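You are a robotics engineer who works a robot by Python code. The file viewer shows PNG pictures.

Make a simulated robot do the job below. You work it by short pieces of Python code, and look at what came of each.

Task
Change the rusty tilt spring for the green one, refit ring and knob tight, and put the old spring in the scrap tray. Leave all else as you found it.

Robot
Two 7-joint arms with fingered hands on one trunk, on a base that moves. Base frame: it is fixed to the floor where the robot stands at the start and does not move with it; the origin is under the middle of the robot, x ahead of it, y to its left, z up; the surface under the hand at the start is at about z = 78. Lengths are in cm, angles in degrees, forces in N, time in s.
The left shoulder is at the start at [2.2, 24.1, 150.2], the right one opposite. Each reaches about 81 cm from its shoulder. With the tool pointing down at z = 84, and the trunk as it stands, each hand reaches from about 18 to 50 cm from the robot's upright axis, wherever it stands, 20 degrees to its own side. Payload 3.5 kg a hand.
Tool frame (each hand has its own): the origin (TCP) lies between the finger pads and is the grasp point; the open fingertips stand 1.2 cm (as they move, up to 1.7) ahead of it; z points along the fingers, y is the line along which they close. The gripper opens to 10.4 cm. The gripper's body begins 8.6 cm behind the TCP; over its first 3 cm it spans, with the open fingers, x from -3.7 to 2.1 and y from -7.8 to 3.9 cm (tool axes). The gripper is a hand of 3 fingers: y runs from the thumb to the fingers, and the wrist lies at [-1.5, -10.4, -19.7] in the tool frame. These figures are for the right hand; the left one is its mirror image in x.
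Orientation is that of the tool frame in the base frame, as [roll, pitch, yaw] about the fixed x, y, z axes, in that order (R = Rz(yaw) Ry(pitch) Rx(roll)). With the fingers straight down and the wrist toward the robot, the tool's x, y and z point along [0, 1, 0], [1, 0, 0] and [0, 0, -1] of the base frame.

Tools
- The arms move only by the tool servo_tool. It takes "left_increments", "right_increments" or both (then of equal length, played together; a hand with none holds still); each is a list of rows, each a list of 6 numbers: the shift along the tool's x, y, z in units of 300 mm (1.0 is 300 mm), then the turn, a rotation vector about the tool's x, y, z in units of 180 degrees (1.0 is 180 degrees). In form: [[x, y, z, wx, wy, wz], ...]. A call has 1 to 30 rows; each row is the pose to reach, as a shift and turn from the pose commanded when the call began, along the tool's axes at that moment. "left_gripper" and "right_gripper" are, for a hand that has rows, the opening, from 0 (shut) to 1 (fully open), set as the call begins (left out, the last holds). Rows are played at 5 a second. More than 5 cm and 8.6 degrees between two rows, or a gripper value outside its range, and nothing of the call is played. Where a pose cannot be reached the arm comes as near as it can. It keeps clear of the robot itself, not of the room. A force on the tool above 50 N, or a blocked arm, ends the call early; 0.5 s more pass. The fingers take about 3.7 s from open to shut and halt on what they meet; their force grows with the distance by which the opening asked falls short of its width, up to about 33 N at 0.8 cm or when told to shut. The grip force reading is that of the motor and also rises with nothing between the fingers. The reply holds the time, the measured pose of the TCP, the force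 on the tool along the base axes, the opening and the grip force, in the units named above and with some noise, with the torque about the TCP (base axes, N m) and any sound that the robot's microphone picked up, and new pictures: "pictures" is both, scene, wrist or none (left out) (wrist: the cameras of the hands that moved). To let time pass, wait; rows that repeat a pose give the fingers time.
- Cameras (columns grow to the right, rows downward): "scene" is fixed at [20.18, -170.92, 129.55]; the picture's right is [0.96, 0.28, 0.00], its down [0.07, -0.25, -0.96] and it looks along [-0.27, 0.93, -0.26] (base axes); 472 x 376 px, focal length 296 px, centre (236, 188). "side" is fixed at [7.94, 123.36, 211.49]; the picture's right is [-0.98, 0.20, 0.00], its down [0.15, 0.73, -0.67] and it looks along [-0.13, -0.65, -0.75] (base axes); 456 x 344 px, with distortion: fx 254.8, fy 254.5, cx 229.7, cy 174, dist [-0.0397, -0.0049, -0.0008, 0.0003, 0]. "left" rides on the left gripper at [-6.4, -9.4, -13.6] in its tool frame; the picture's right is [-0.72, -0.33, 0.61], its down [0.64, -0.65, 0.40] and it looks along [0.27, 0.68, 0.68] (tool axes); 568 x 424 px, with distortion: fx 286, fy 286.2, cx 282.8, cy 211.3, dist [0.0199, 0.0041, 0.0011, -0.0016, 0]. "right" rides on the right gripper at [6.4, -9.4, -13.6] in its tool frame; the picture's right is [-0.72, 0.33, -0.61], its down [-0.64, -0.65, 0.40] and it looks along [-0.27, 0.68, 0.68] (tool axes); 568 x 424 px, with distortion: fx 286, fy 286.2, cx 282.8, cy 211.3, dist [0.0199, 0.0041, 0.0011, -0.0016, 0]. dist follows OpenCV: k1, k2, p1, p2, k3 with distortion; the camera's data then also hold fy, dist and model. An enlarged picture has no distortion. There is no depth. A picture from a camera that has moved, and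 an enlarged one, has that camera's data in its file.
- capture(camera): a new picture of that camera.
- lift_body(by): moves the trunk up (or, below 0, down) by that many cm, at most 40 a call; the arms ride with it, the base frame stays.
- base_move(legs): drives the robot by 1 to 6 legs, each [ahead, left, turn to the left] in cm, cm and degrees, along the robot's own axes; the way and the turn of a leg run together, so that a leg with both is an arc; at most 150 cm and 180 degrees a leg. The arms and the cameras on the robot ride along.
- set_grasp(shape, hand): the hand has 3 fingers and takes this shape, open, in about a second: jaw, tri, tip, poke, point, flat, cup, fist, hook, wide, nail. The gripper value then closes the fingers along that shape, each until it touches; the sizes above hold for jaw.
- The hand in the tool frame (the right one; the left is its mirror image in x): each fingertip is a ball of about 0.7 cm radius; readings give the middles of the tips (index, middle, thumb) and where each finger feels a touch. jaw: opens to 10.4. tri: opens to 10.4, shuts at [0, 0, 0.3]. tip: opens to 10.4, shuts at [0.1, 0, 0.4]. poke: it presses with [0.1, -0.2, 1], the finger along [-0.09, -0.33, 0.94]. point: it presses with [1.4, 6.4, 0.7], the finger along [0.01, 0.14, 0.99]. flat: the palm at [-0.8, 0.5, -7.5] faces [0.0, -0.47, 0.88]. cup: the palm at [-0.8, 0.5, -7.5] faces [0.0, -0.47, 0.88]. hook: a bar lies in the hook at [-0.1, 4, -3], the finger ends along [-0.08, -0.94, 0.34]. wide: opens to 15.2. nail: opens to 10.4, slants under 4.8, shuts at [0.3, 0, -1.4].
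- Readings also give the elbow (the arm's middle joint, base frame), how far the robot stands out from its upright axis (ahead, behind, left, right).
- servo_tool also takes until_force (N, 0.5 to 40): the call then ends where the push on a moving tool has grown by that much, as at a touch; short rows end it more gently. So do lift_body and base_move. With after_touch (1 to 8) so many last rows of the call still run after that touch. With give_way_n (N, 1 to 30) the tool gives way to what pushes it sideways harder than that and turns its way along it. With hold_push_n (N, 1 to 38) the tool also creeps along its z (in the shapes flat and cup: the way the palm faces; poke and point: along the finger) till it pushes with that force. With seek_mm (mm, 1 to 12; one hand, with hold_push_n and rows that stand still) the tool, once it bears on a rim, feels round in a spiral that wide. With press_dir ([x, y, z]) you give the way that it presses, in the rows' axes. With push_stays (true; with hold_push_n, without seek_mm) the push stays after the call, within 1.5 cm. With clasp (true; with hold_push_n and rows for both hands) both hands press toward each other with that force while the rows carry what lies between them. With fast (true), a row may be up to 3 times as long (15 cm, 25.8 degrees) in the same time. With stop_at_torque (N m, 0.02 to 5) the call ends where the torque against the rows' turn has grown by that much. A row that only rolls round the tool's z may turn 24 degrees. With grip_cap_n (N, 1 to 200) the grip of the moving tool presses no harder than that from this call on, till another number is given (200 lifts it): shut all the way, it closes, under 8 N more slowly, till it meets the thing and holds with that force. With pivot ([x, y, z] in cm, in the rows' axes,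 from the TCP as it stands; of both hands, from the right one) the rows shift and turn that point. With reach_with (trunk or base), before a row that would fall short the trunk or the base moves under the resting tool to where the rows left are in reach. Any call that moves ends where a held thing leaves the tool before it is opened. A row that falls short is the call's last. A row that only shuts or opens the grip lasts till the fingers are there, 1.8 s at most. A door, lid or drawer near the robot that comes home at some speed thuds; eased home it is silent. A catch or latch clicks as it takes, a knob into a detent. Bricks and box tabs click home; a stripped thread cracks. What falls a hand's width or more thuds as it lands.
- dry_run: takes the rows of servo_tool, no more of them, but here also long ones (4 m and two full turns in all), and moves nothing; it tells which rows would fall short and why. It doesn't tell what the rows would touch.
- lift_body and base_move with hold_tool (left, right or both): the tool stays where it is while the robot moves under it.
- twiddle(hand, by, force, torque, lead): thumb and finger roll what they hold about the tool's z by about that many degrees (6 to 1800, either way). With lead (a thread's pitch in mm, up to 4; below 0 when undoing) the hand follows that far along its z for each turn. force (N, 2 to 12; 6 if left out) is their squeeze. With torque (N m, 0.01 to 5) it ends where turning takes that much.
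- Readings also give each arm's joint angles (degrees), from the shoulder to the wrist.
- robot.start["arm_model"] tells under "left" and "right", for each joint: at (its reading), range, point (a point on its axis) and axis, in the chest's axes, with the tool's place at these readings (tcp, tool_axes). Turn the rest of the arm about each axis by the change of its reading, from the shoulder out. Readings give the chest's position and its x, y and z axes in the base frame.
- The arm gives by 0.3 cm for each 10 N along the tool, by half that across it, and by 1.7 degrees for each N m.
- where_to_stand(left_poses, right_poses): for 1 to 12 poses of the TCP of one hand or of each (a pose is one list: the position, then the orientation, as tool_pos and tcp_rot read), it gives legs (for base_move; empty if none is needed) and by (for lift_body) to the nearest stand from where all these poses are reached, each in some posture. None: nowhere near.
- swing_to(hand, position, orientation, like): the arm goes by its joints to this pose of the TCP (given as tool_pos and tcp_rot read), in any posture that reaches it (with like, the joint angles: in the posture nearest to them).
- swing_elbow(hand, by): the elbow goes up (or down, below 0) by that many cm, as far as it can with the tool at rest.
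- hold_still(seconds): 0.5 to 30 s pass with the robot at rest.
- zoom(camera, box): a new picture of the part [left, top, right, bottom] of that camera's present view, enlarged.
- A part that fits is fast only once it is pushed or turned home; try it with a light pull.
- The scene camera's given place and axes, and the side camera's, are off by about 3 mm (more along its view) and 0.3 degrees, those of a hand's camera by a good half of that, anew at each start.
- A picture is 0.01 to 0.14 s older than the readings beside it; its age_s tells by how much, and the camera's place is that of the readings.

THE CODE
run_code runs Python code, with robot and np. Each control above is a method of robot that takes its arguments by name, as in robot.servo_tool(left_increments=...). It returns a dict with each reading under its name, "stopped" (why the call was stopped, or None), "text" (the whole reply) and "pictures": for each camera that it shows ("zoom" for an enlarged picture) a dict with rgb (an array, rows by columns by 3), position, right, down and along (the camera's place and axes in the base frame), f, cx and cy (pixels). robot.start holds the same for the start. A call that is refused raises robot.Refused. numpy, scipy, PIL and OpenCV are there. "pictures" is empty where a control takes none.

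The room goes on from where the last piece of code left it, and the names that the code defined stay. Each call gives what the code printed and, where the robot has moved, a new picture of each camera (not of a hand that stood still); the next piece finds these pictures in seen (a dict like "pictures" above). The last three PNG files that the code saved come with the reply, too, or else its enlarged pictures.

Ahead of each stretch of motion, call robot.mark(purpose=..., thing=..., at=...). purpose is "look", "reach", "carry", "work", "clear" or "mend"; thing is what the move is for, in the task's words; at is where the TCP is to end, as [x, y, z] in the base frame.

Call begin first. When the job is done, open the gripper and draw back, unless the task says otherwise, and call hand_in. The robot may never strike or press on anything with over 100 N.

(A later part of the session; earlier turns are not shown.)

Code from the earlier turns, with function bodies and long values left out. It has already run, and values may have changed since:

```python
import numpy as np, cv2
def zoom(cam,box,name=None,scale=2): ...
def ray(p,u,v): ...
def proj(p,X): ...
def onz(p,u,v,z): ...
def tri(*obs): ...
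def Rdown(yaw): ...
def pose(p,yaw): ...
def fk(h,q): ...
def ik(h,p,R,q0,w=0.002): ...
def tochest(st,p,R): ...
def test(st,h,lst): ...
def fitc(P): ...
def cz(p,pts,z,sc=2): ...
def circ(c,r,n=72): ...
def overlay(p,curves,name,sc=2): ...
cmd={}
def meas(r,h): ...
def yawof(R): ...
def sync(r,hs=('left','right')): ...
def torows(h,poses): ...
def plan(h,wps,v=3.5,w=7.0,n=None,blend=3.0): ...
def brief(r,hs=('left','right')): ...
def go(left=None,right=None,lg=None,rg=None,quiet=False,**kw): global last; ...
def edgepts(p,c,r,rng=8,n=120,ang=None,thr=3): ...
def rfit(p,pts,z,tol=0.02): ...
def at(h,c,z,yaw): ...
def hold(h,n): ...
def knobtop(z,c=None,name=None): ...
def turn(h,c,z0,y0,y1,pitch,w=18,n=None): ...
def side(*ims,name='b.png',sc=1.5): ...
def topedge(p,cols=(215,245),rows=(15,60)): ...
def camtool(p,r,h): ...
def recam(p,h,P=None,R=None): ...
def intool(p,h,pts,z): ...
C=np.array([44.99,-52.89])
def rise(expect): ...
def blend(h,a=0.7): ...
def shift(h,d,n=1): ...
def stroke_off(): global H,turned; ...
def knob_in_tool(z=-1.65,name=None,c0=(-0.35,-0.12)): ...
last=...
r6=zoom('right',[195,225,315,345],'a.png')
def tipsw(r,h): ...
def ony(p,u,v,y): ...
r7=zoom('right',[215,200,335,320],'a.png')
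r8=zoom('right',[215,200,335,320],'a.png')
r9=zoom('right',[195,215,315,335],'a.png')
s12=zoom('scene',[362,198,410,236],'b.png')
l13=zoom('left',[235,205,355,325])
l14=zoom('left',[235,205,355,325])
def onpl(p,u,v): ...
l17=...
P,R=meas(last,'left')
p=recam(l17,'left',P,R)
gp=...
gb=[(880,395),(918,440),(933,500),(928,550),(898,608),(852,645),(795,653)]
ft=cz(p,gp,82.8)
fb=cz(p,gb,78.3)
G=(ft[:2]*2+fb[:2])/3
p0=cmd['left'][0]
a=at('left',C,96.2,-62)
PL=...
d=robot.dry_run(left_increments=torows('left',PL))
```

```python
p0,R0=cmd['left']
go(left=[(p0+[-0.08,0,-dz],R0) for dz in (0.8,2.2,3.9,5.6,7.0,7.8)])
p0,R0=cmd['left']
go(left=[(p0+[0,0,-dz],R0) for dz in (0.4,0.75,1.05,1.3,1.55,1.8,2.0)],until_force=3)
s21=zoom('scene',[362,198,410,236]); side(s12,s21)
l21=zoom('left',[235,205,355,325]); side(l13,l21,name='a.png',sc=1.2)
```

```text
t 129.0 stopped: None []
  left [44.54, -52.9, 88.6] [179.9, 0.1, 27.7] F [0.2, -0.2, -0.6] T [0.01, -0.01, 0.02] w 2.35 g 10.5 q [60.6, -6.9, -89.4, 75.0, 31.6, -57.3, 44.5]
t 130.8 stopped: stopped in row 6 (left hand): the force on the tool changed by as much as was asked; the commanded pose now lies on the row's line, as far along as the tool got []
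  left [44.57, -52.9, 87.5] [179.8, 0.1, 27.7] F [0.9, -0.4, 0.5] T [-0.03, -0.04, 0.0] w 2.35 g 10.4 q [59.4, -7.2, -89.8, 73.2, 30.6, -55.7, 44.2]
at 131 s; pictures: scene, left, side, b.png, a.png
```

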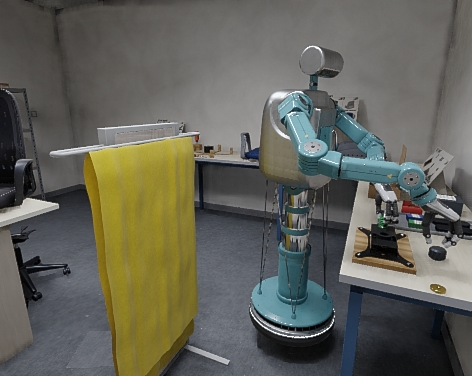

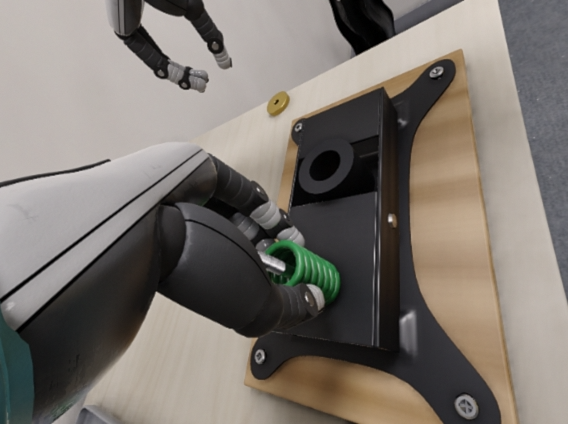

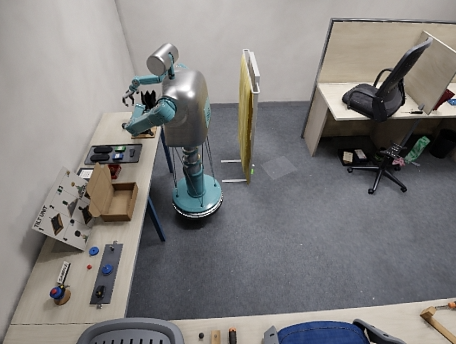

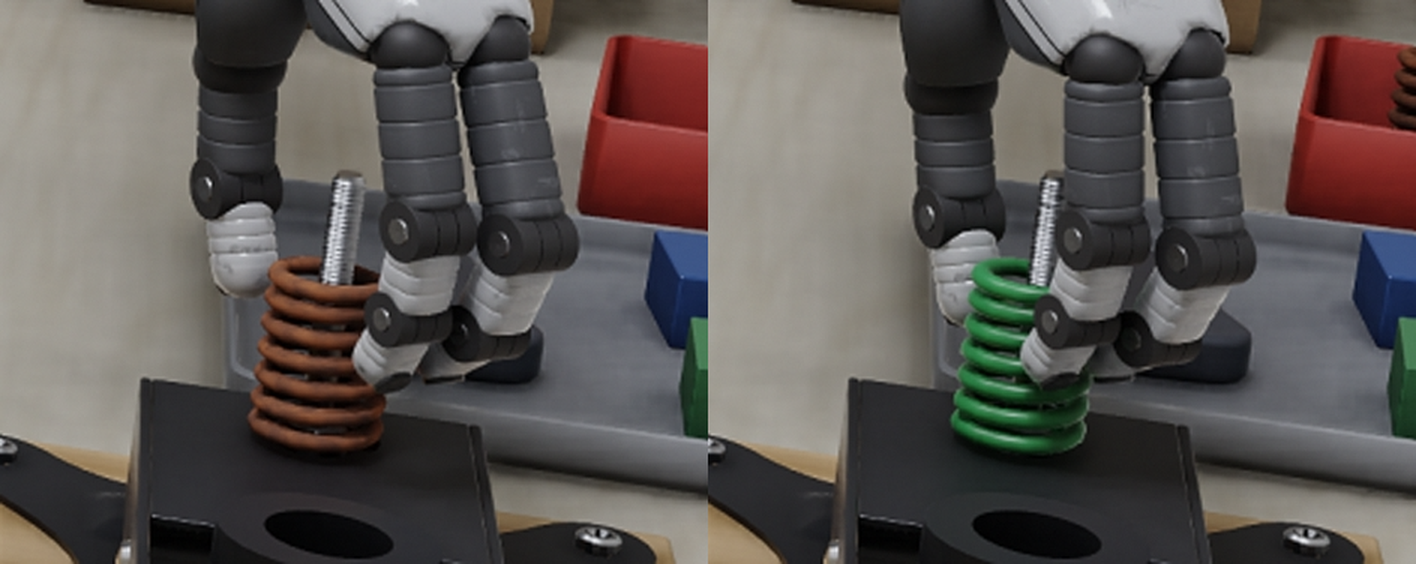

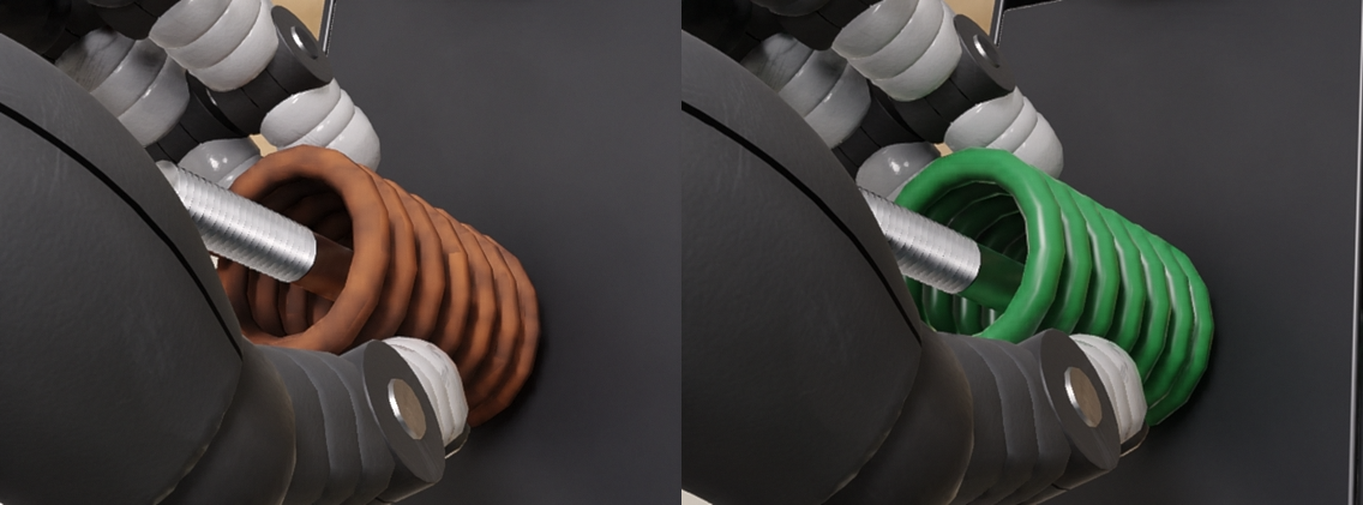

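```python
robot.mark(purpose='clear',thing='green spring',at=[51,-20,101])
go(left=hold('left',1),lg=4.6)
blend('left',0.5)
RINGP=np.array([55.1,-83.32])
PL=plan('left',[(*cmd['left'][0][:2],97,-62),(51,-20,101,-45)],v=3.8,blend=3)
go(left=PL)
robot.mark(purpose='mend',thing='ring',at=[55.1,-83.3,79])
last=robot.set_grasp(shape='nail',hand='right'); brief(last,['right']); print(last['right_fingertips']); blend('right',0.5)
go(right=plan('right',[(55.1,-83.4,88.5,-8)],v=2.5),rg=4.75)
print(last['right_fingertips'])
last=robot.lift_body(by=-6); print(last['text']); sync(last)
s22=zoom('scene',[400,240,472,305],'b.png')
r22=zoom('right',[205,200,345,340],'a.png')
s22b=zoom('scene',[362,198,410,236],'c.png')
```

```text
t 132.2 stopped: None []
  left [44.57, -52.89, 87.48] [179.9, 0.1, 27.7] F [-0.5, -0.1, 0.5] T [0.04, 0.01, 0.01] w 4.47 g 0.0 q [59.4, -7.2, -89.8, 73.2, 30.7, -55.7, 44.2]
t 135.4 stopped: None []
  left [50.98, -20.08, 100.92] [-180.0, -0.1, 45.0] F [-0.6, 0.5, -0.6] T [-0.01, 0.0, 0.02] w 4.51 g 0.0 q [65.2, 57.6, -76.1, 136.9, 43.2, -69.2, 51.9]
t 136.3 stopped: None []
  right [54.93, -76.89, 90.52] [179.8, -0.2, 89.8] F [-0.2, -0.4, 0.2] T [0.01, 0.0, -0.01] w 10.19 g 0.1 q [44.9, 48.2, -41.8, 71.0, 63.4, -49.5, -6.9]
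[[0.18, 5.75, 0.31], [-0.93, -0.34, -4.22], [0.05, -5.85, 0.28]]
t 137.9 stopped: None []
  right [55.14, -83.55, 88.63] [179.9, -0.2, 82.0] F [0.3, -0.2, -0.4] T [0.01, 0.03, 0.03] w 3.57 g 0.0 q [48.7, 44.3, -39.9, 53.2, 66.0, -46.1, -14.5]
[[0.1, 2.46, -1.19], [-0.94, -0.41, -5.04], [0.18, -2.42, -1.26]]
time: 139.3
left_tool_pos: [50.82, -20.11, 95.16]
left_tcp_rot: [-179.8, -0.1, 45.1]
left_contact_force: [-0.5, 0.5, 0.6]
left_ft_torque: [-0.01, -0.06, -0.02]
left_width: 4.51
left_gripper_force: 0.1
left_shape: jaw
left_fingertips: [[-0.58, 2.98, 0.55], [1.13, 3.04, 0.37], [0.01, -3.15, 0.3]]
left_joint angles: [46.1, 53.0, -52.9, 140.0, 41.4, -79.8, 43.1]
left_elbow: [42.05, 14.98, 108.17]
right_tool_pos: [55.07, -83.45, 82.51]
right_tcp_rot: [-179.8, 0.1, 82.0]
right_contact_force: [0.6, 0.2, -0.3]
right_ft_torque: [0.02, 0.01, -0.01]
right_width: 4.76
right_gripper_force: 0.1
right_shape: nail
right_fingertips: [[0.06, 3.05, -1.38], [-0.96, -0.43, -4.7], [0.11, -3.1, -1.47]]
right_joint angles: [42.5, 41.1, -22.7, 59.3, 55.0, -53.1, -15.6]
right_elbow: [19.24, -71.56, 105.08]
trunk travel left (down, up): [-31.8, 43.6]
robot x, y, heading: [10.05, -24.68, -15.5]
stands out: [66.4, 24.0, 54.0, 52.2]
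chest position: [13.71, -25.5, 122.5]
chest axes: [[0.9569, -0.2679, -0.1124], [0.2696, 0.963, -0.0001], [0.1083, -0.0303, 0.9937]]
at 139 s; pictures: scene, right, left, side, b.png, a.png, c.png
```

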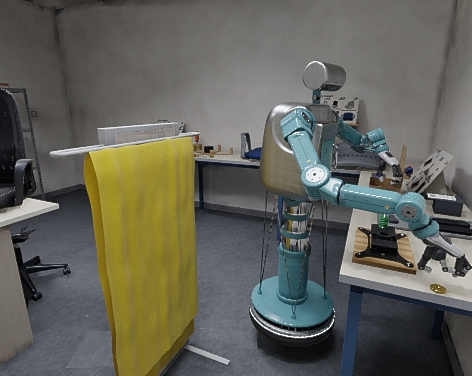

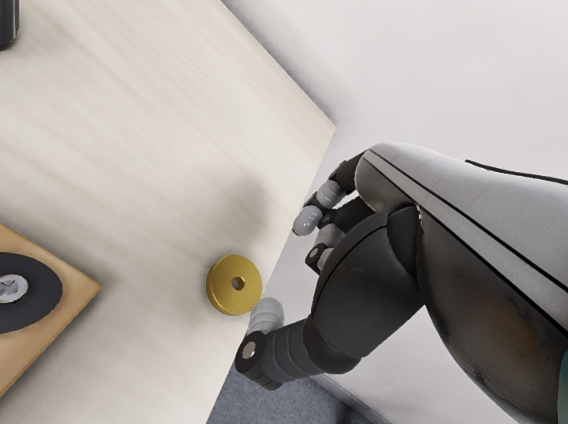

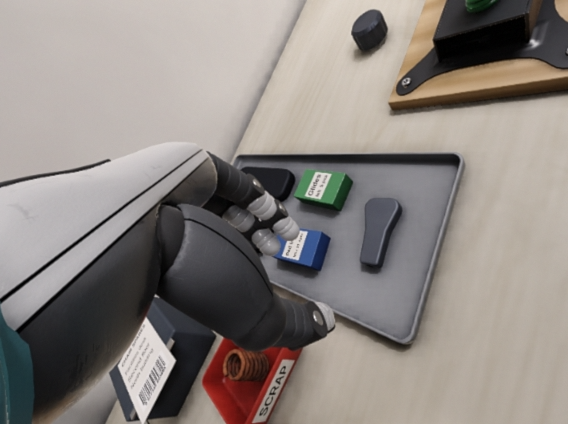

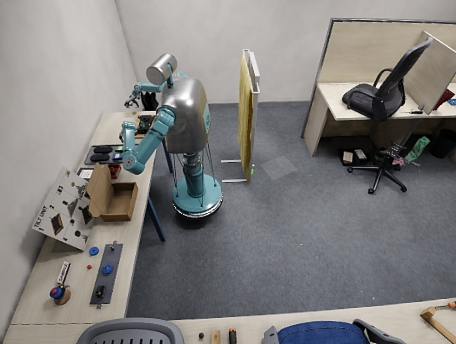

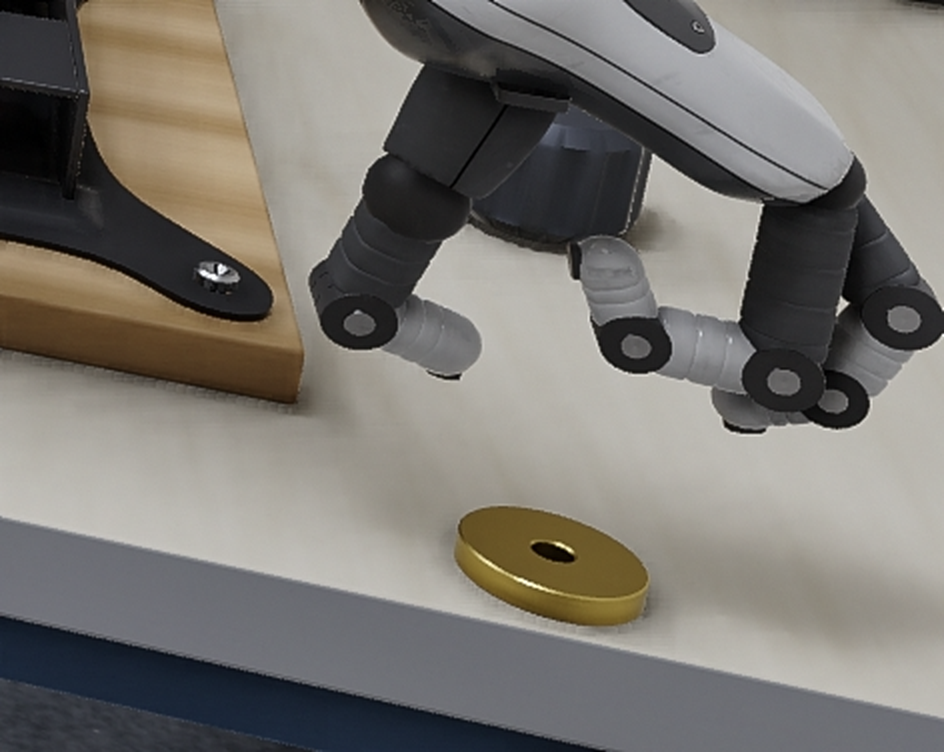

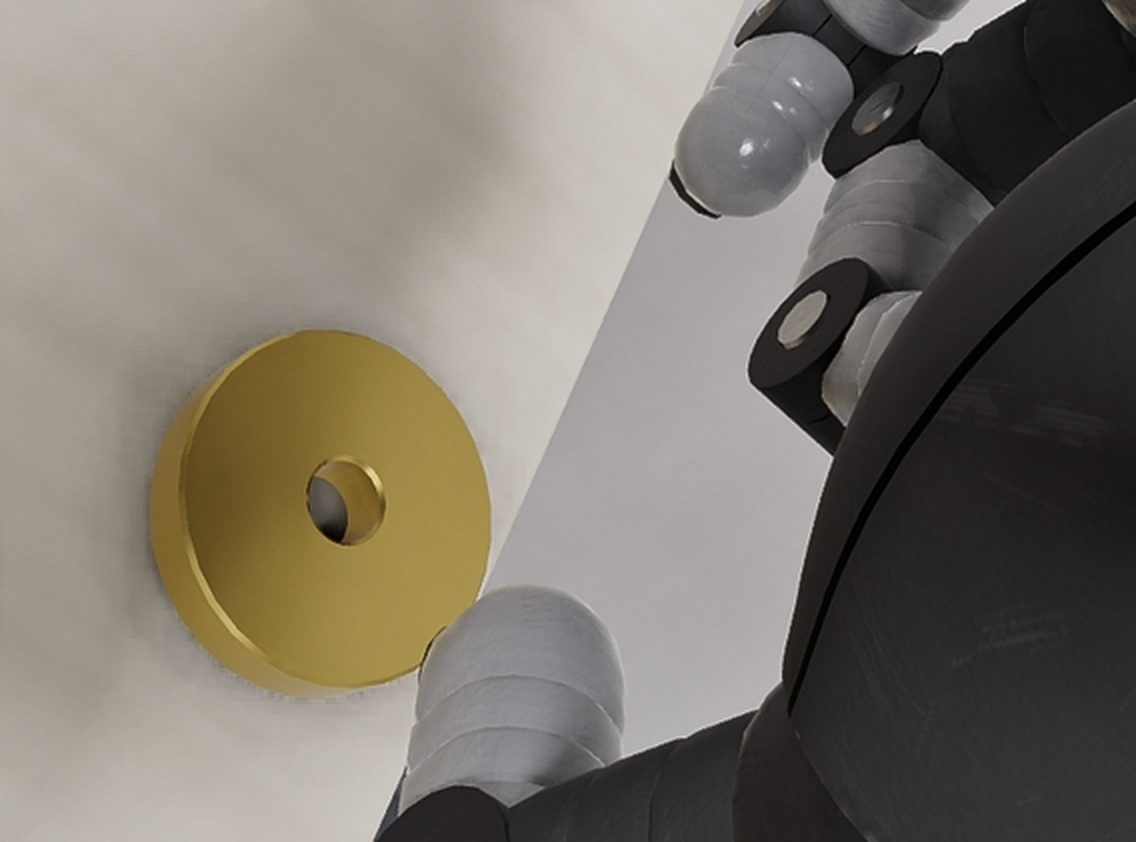

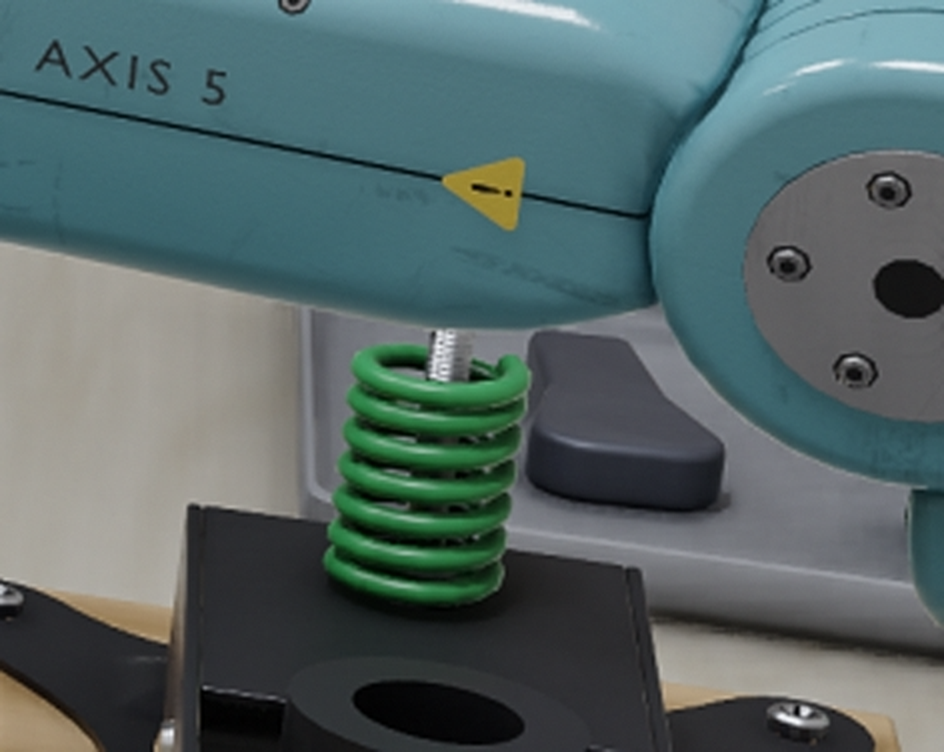

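```python
def tool_pt(p,h,u,v,z):
    X=onz(recam(p,h),u,v,-z); return np.array([X[1],X[0],z])
def tool_proj(p,h,X):
    X=np.atleast_2d(X); return proj(recam(p,h),np.c_[X[:,1],X[:,0],-X[:,2]])
print('first hold: ring in tool',tool_pt(r9,'right',722/2,415/2,0.03),tool_pt(r8,'right',585/2,510/2,0.03))
print('tips r7',tool_proj(r7,'right',[[0.62,3.0,0.44],[-1.08,3.04,0.42]])*2, 'seen ~ (600,220),(730,318)')
print('tips r22',tool_proj(r22,'right',[[0.08,3.05,-1.38],[0.13,-3.1,-1.45]])*2,'seen ~ (738,152),(523,690)')
p=recam(r22,'right')
for z in (3.6,3.8,4.0):
    c=tool_pt(r22,'right',346/2,500/2,z)
    f,pp=rfit(p,edgepts(p,[c[1],c[0],-z],2.0,rng=6,thr=2,ang=(-130,40)),-z); print(z,c,f[[1,0,2,3]],len(pp))
tw=tipsw(last,'right'); print(tw); print(proj(s22,tw)*2, proj(s22,[[*RINGP,78.7]])*2)
print('middle PIP',ony(s22,783/2,380/2,-86.8),'index DIP',ony(s22,833/2,400/2,-84.8),'thumb IP',ony(s22,358/2,322/2,-83.7))
```

```text
first hold: ring in tool [-0.497 -0.033  0.03 ] [-0.493  0.071  0.03 ]
tips r7 [[579.191 212.712]
 [705.715 316.128]] seen ~ (600,220),(730,318)
tips r22 [[717.571 150.17 ]
 [504.724 654.691]] seen ~ (738,152),(523,690)
3.6 [ 0.156 -0.133  3.6  ] [ 0.172 -0.157  2.019  0.005] 100
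3.8 [ 0.083 -0.025  3.8  ] [ 0.098 -0.049  2.042  0.005] 100
4.0 [0.011 0.083 4.   ] [0.026 0.057 2.067 0.005] 99
[[ 58.104 -83.813  83.879]
 [ 54.528 -84.335  87.213]
 [ 52.021 -82.908  83.991]]
[[744.485 426.916]
 [607.26  292.031]
 [445.896 365.203]] [[555.384 581.987]]
middle PIP [ 57.356 -86.8    86.759] index DIP [ 59.313 -84.8    85.394] thumb IP [ 49.705 -83.7    85.245]
at 139 s; pictures: none, as the robot has not moved
```

```python
p0,R0=cmd['right']; t=p0+R0.apply([0.15,-0.08,0])
go(right=[(np.array([t[0],t[1],z]),Rdown(-8)) for z in (81.6,80.2,78.9,78.1)])
p0,R0=cmd['right']
go(right=[(p0+[0,0,-dz],R0) for dz in (0.25,0.5,0.7,0.9,1.1,1.3)],until_force=3)
print(last['right_fingertips'],last.get('right_touch'))
s23=zoom('scene',[405,258,470,310],'b.png')
r23=zoom('right',[225,195,355,325],'a.png')
```

```text
t 140.5 stopped: None []
  right [55.05, -83.23, 78.05] [179.8, 0.0, 81.8] F [0.9, -0.5, -0.8] T [-0.03, 0.0, 0.0] w 4.76 g 0.1 q [42.1, 37.3, -22.6, 50.8, 56.8, -46.7, -22.2]
t 142.0 stopped: stopped in row 5 (right hand): the force on the tool changed by as much as was asked; the commanded pose now lies on the row's line, as far along as the tool got []
  right [55.21, -83.27, 77.48] [179.8, 0.0, 81.8] F [0.7, 0.5, 0.1] T [-0.03, 0.0, 0.01] w 4.76 g 0.0 q [42.5, 36.5, -22.7, 48.7, 57.0, -45.7, -23.5]
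[[0.06, 3.05, -1.38], [-0.96, -0.43, -4.7], [0.11, -3.1, -1.47]] [None, None, [-0.31, -2.59, -0.65]]
at 142 s; pictures: scene, right, side, b.png, a.png
```

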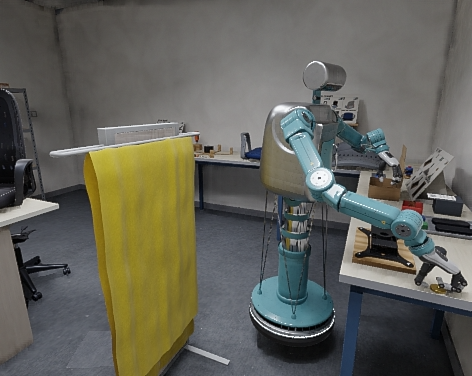

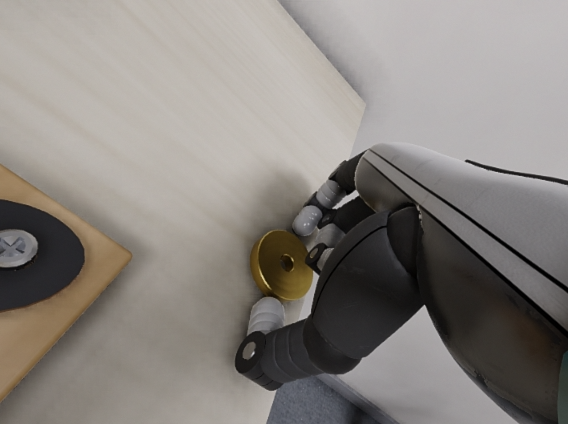

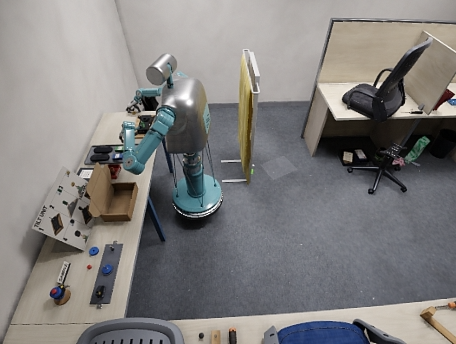

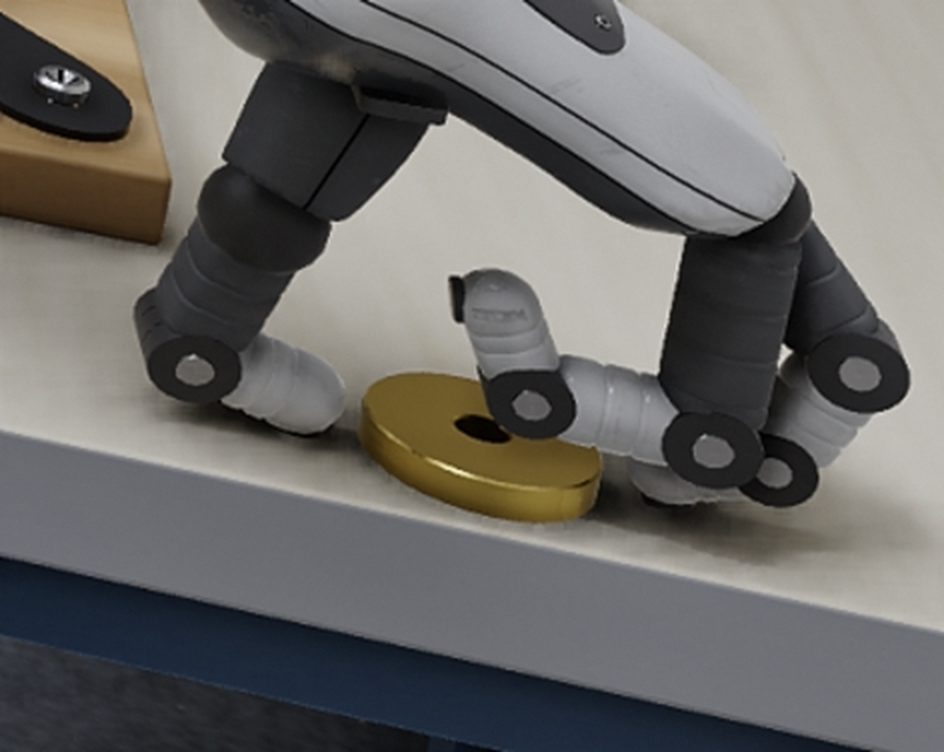

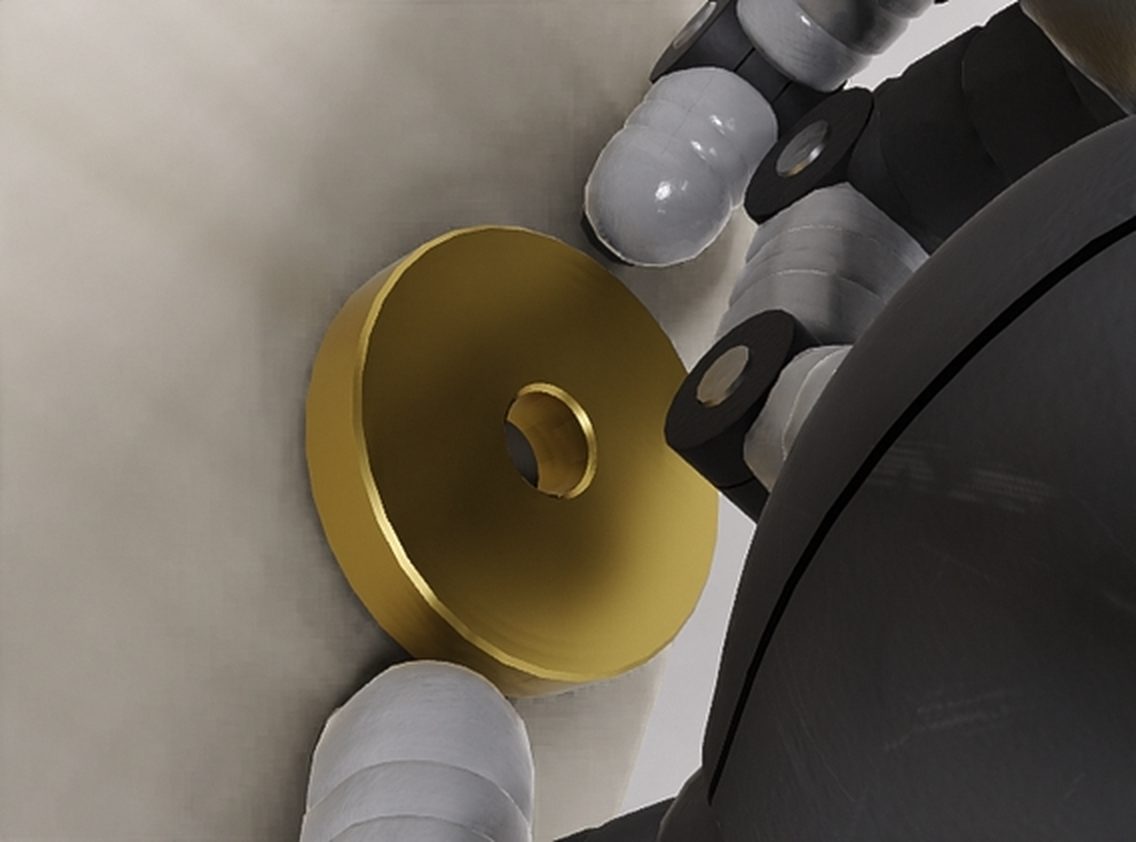

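```python
go(right=hold('right',6),rg=0,grip_cap_n=5,hold_push_n=3)
print(last['right_fingertips'],last.get('right_touch'),last.get('right_mean force'))
s24=zoom('scene',[415,266,460,302],'b.png')
r24=zoom('right',[225,195,355,325],'a.png')
```

```text
t 144.8 stopped: None []
  right [55.28, -83.23, 77.41] [179.6, -0.1, 81.9] F [0.4, 0.4, 2.1] T [-0.03, -0.02, -0.03] w 3.47 g 4.7 q [42.5, 36.4, -22.6, 48.4, 57.3, -45.4, -24.0]
[[0.21, 2.4, -1.37], [-0.88, -0.51, -5.56], [0.1, -2.59, -1.44]] [[0.13, 1.97, -1.17], None, [0.14, -1.97, -1.57]] [-0.07, 0.01, 3.29]
at 145 s; pictures: scene, right, side, b.png, a.png
```

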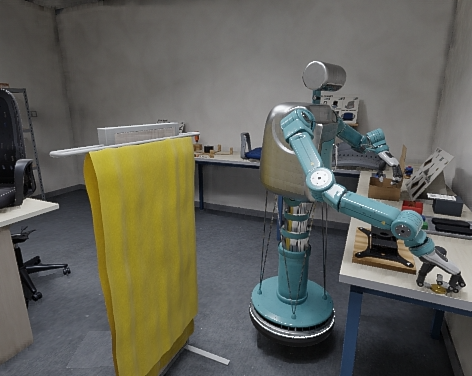

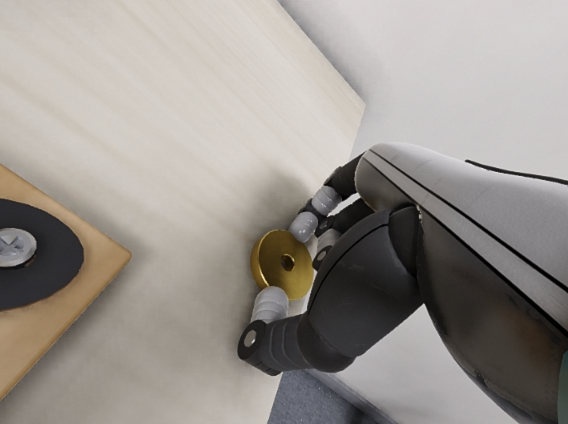

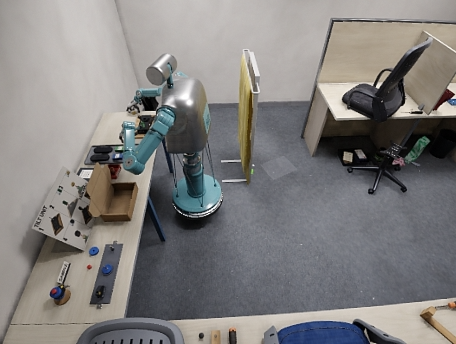

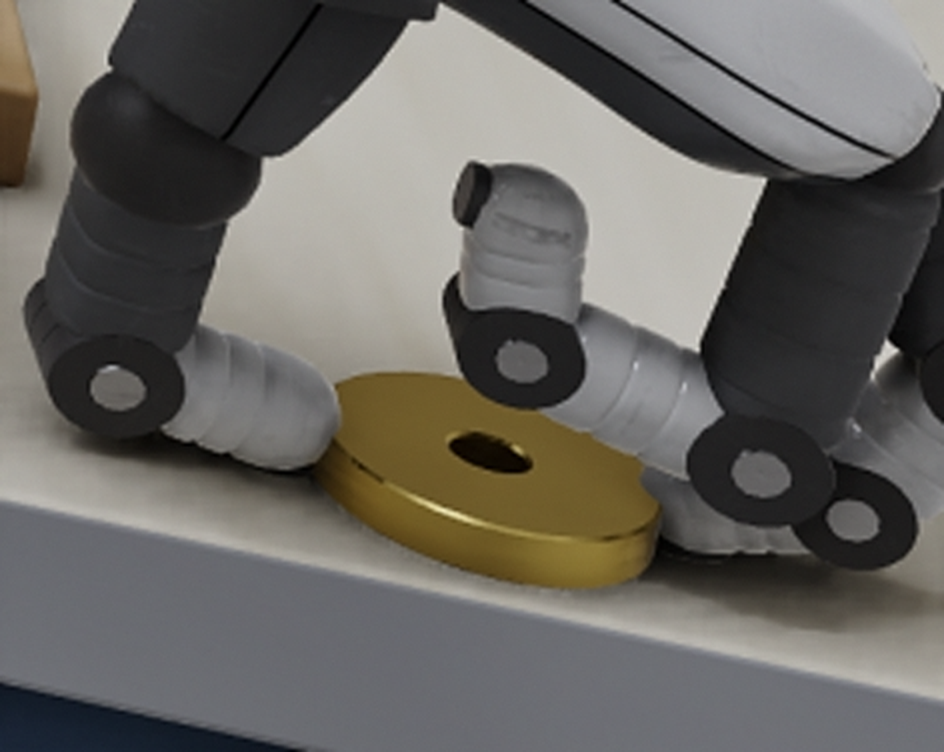

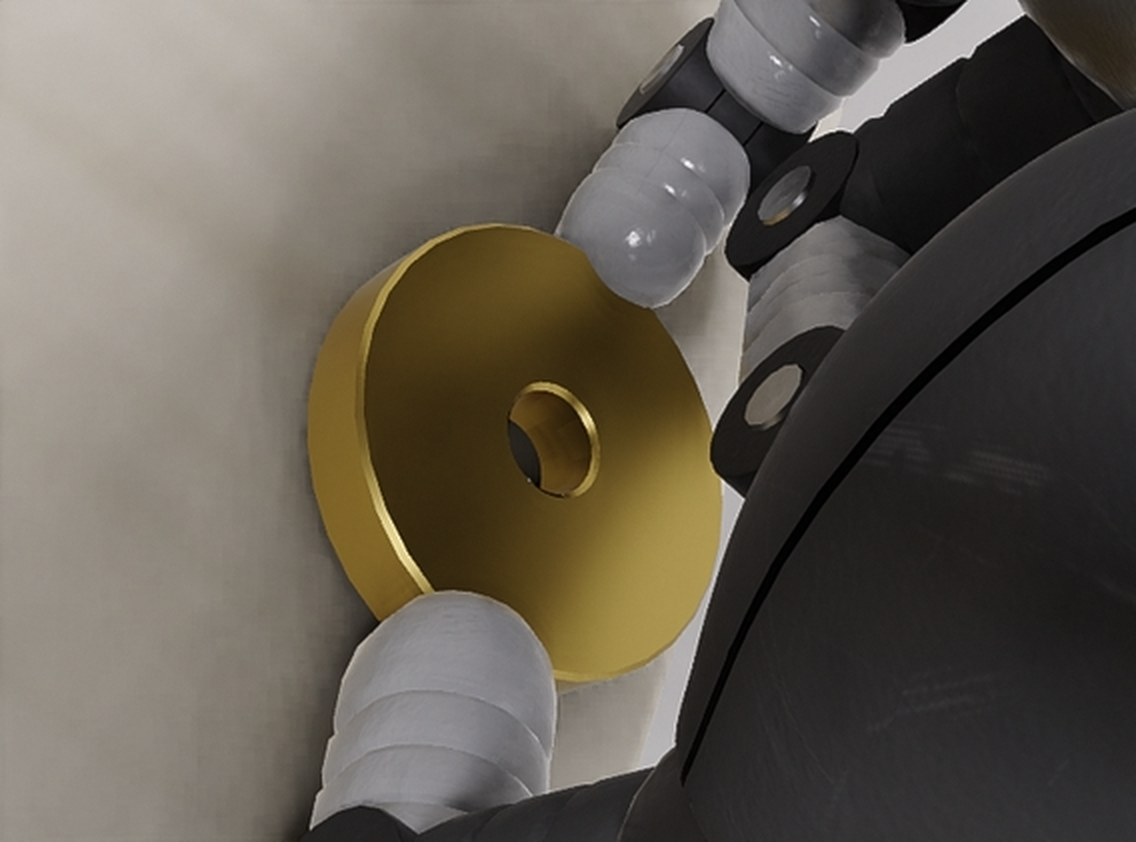

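```python
p0,R0=cmd['right']; Rn=Rdown(-8)
go(right=[(p0+d,Rn) for d in ([0,0,0.4],[0,0.2,0.9],[0.4,1.2,1.2],[1.3,2.8,1.4],[2.3,4.4,1.6],[3.0,5.5,1.9],[3.3,6.0,2.1])])
print(last['right_fingertips'],last.get('right_touch'))
s25=zoom('scene',[415,252,465,292],'b.png')
r25=zoom('right',[225,195,355,325]); side(r24,r25,name='a.png',sc=1.2)
```

```text
t 146.6 stopped: None []
  right [58.45, -77.24, 79.21] [-179.9, 0.2, 81.9] F [-0.7, 0.1, -0.8] T [0.02, -0.01, 0.02] w 3.44 g 4.9 q [42.1, 33.6, -25.6, 59.7, 45.5, -50.1, -7.4]
[[0.12, 2.41, -1.19], [-0.88, -0.51, -5.56], [0.1, -2.59, -1.44]] [[0.07, 1.93, -1.3], None, [0.24, -1.99, -1.41]]
at 147 s; pictures: scene, right, side, b.png, a.png
```

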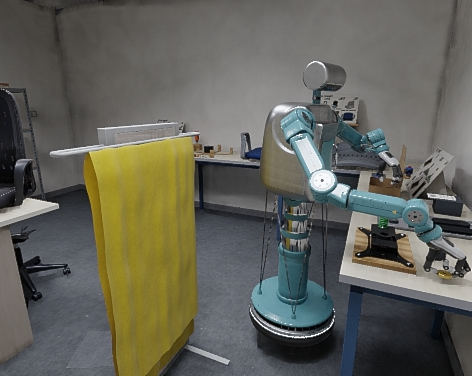

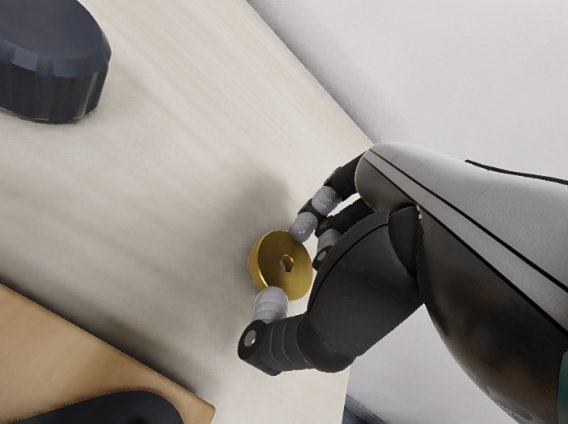

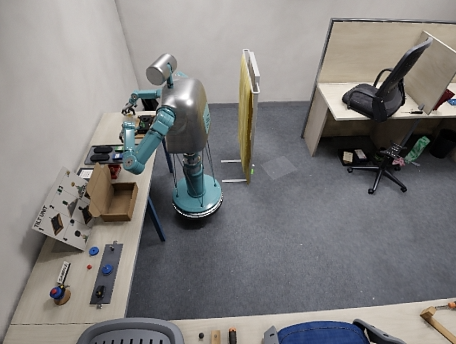

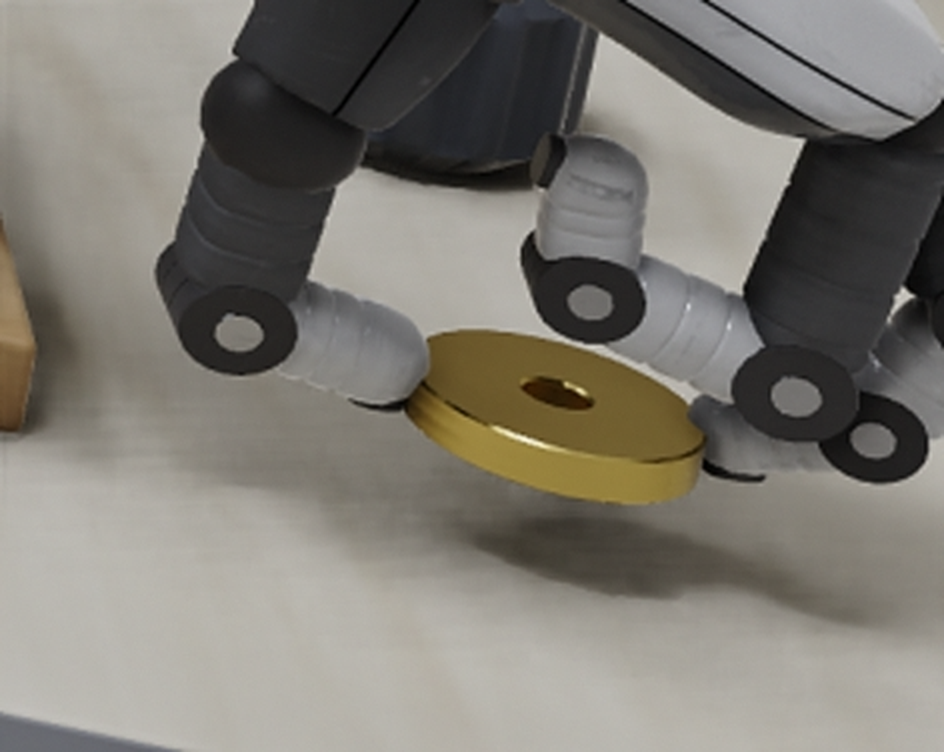

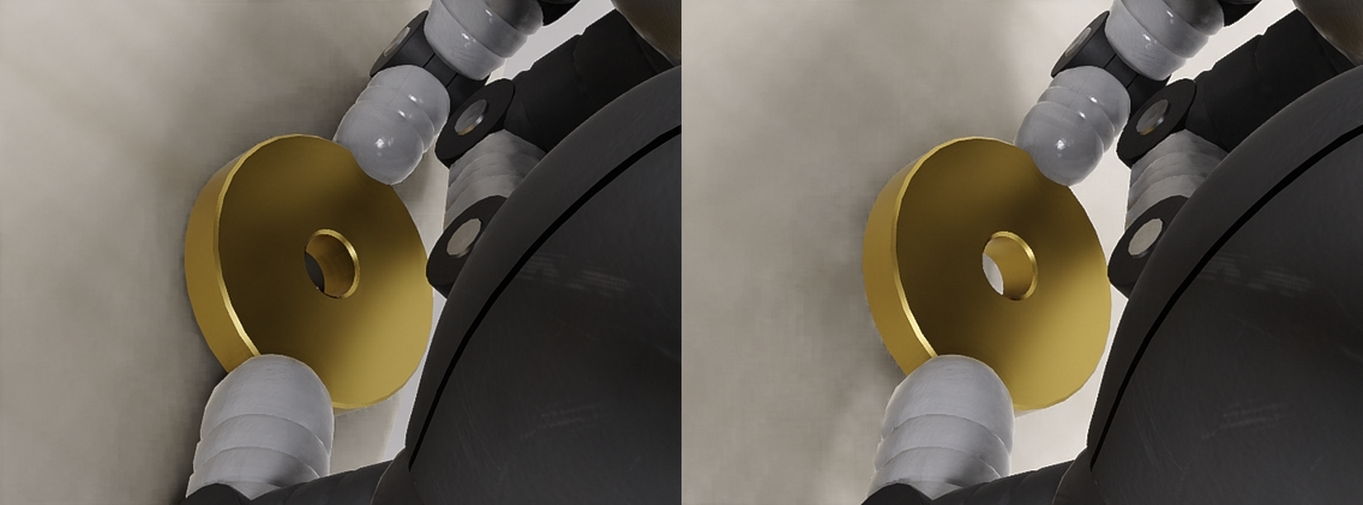

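```python
st8=tool_pt(r8,'right',712/2,449/2,-1.68); st7=tool_pt(r7,'right',709/2,465/2,-1.58); st6=tool_pt(r6,'right',666/2,348/2,0.85)
def ring_in_tool(r,z,c0):
    p=recam(r,'right'); f,pp=rfit(p,edgepts(p,[c0[1],c0[0],-z],0.51,rng=6,thr=2),-z,tol=0.012); return f[[1,0,2,3]],len(pp)
c24=tool_pt(r24,'right',554/2,440/2,-1.32)
print(st8,st7,st6,c24,ring_in_tool(r24,-1.32,c24),ring_in_tool(r25,-1.32,c24),ring_in_tool(r25,-1.27,c24))
rc=ring_in_tool(r25,-1.27,c24)[0]
tgt=np.array([45.04,-52.63,91.4])+Rdown(-10.3).apply([st8[0]-rc[0],st8[1]-rc[1],0]); print(tgt)
blend('right',0.7)
robot.mark(purpose='carry',thing='ring',at=[float(tgt[0]),float(tgt[1]),88.3])
PR=plan('right',[(57.5,-70,86.5,-9),(47.5,-56.5,92.6,-10),(tgt[0],tgt[1],92.5,-10.3),(*tgt,-10.3)],v=3.0,blend=4)
print(np.array([[*p,yawof(R)] for p,R in PR]).round(1))
d=robot.dry_run(right_increments=torows('right',PR)); print(d['text'])
if 'every row is in reach' in d['text'] and np.linalg.norm(tgt[:2]-C)<0.5:
    go(right=PR)
    print(last['right_fingertips'],last.get('right_touch'))
    s26=zoom('scene',[366,194,406,226],'b.png')
    r26=zoom('right',[195,215,315,335],'a.png')
    r26b=zoom('right',[225,195,355,325]); print(ring_in_tool(r26b,-1.27,c24)); side(r25,r26b,name='c.png',sc=1.2)
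```

```text
[-0.476  0.128 -1.68 ] [-0.561  0.06  -1.58 ] [-0.406  0.131  0.85 ] [-0.186  0.117 -1.32 ] (array([-0.161,  0.08 ,  0.472,  0.005]), 100) (array([-0.147,  0.056,  0.526,  0.005]), 87) (array([-0.174,  0.094,  0.528,  0.004]), 87)
[ 45.019 -52.933  91.4  ]
[[ 58.4 -76.5  80.1  -8.2]
 [ 58.2 -74.9  81.6  -8.4]
 [ 57.9 -72.9  83.6  -8.6]
 [ 57.4 -70.9  85.4  -8.9]
 [ 56.5 -68.8  86.9  -9.1]
 [ 55.1 -66.7  88.   -9.2]
 [ 53.5 -64.6  88.9  -9.4]
 [ 52.  -62.5  89.9  -9.6]
 [ 50.4 -60.5  90.8  -9.7]
 [ 48.9 -58.4  91.7  -9.9]
 [ 47.3 -56.2  92.4 -10. ]
 [ 45.9 -54.3  92.5 -10.2]
 [ 45.1 -53.   92.2 -10.3]
 [ 45.  -52.9  91.4 -10.3]]
every row is in reach
right fingertips at the last pose, as now bent (base frame): [[47.3, -53.3, 92.7], [44.4, -53.9, 97.1], [42.4, -52.5, 93.0]]
t 150.0 stopped: None []
  right [44.76, -53.05, 91.52] [180.0, -0.2, 79.9] F [0.2, 0.2, -0.6] T [0.01, -0.02, -0.01] w 3.46 g 5.1 q [22.9, 35.1, -31.3, 134.8, 18.9, -95.0, 41.4]
[[0.12, 2.41, -1.19], [-0.88, -0.51, -5.56], [0.1, -2.59, -1.44]] [[0.1, 1.98, -1.29], None, [0.25, -1.96, -1.45]]
(array([-0.145,  0.048,  0.477,  0.005]), 80)
at 150 s; pictures: scene, right, side, b.png, a.png, c.png
```

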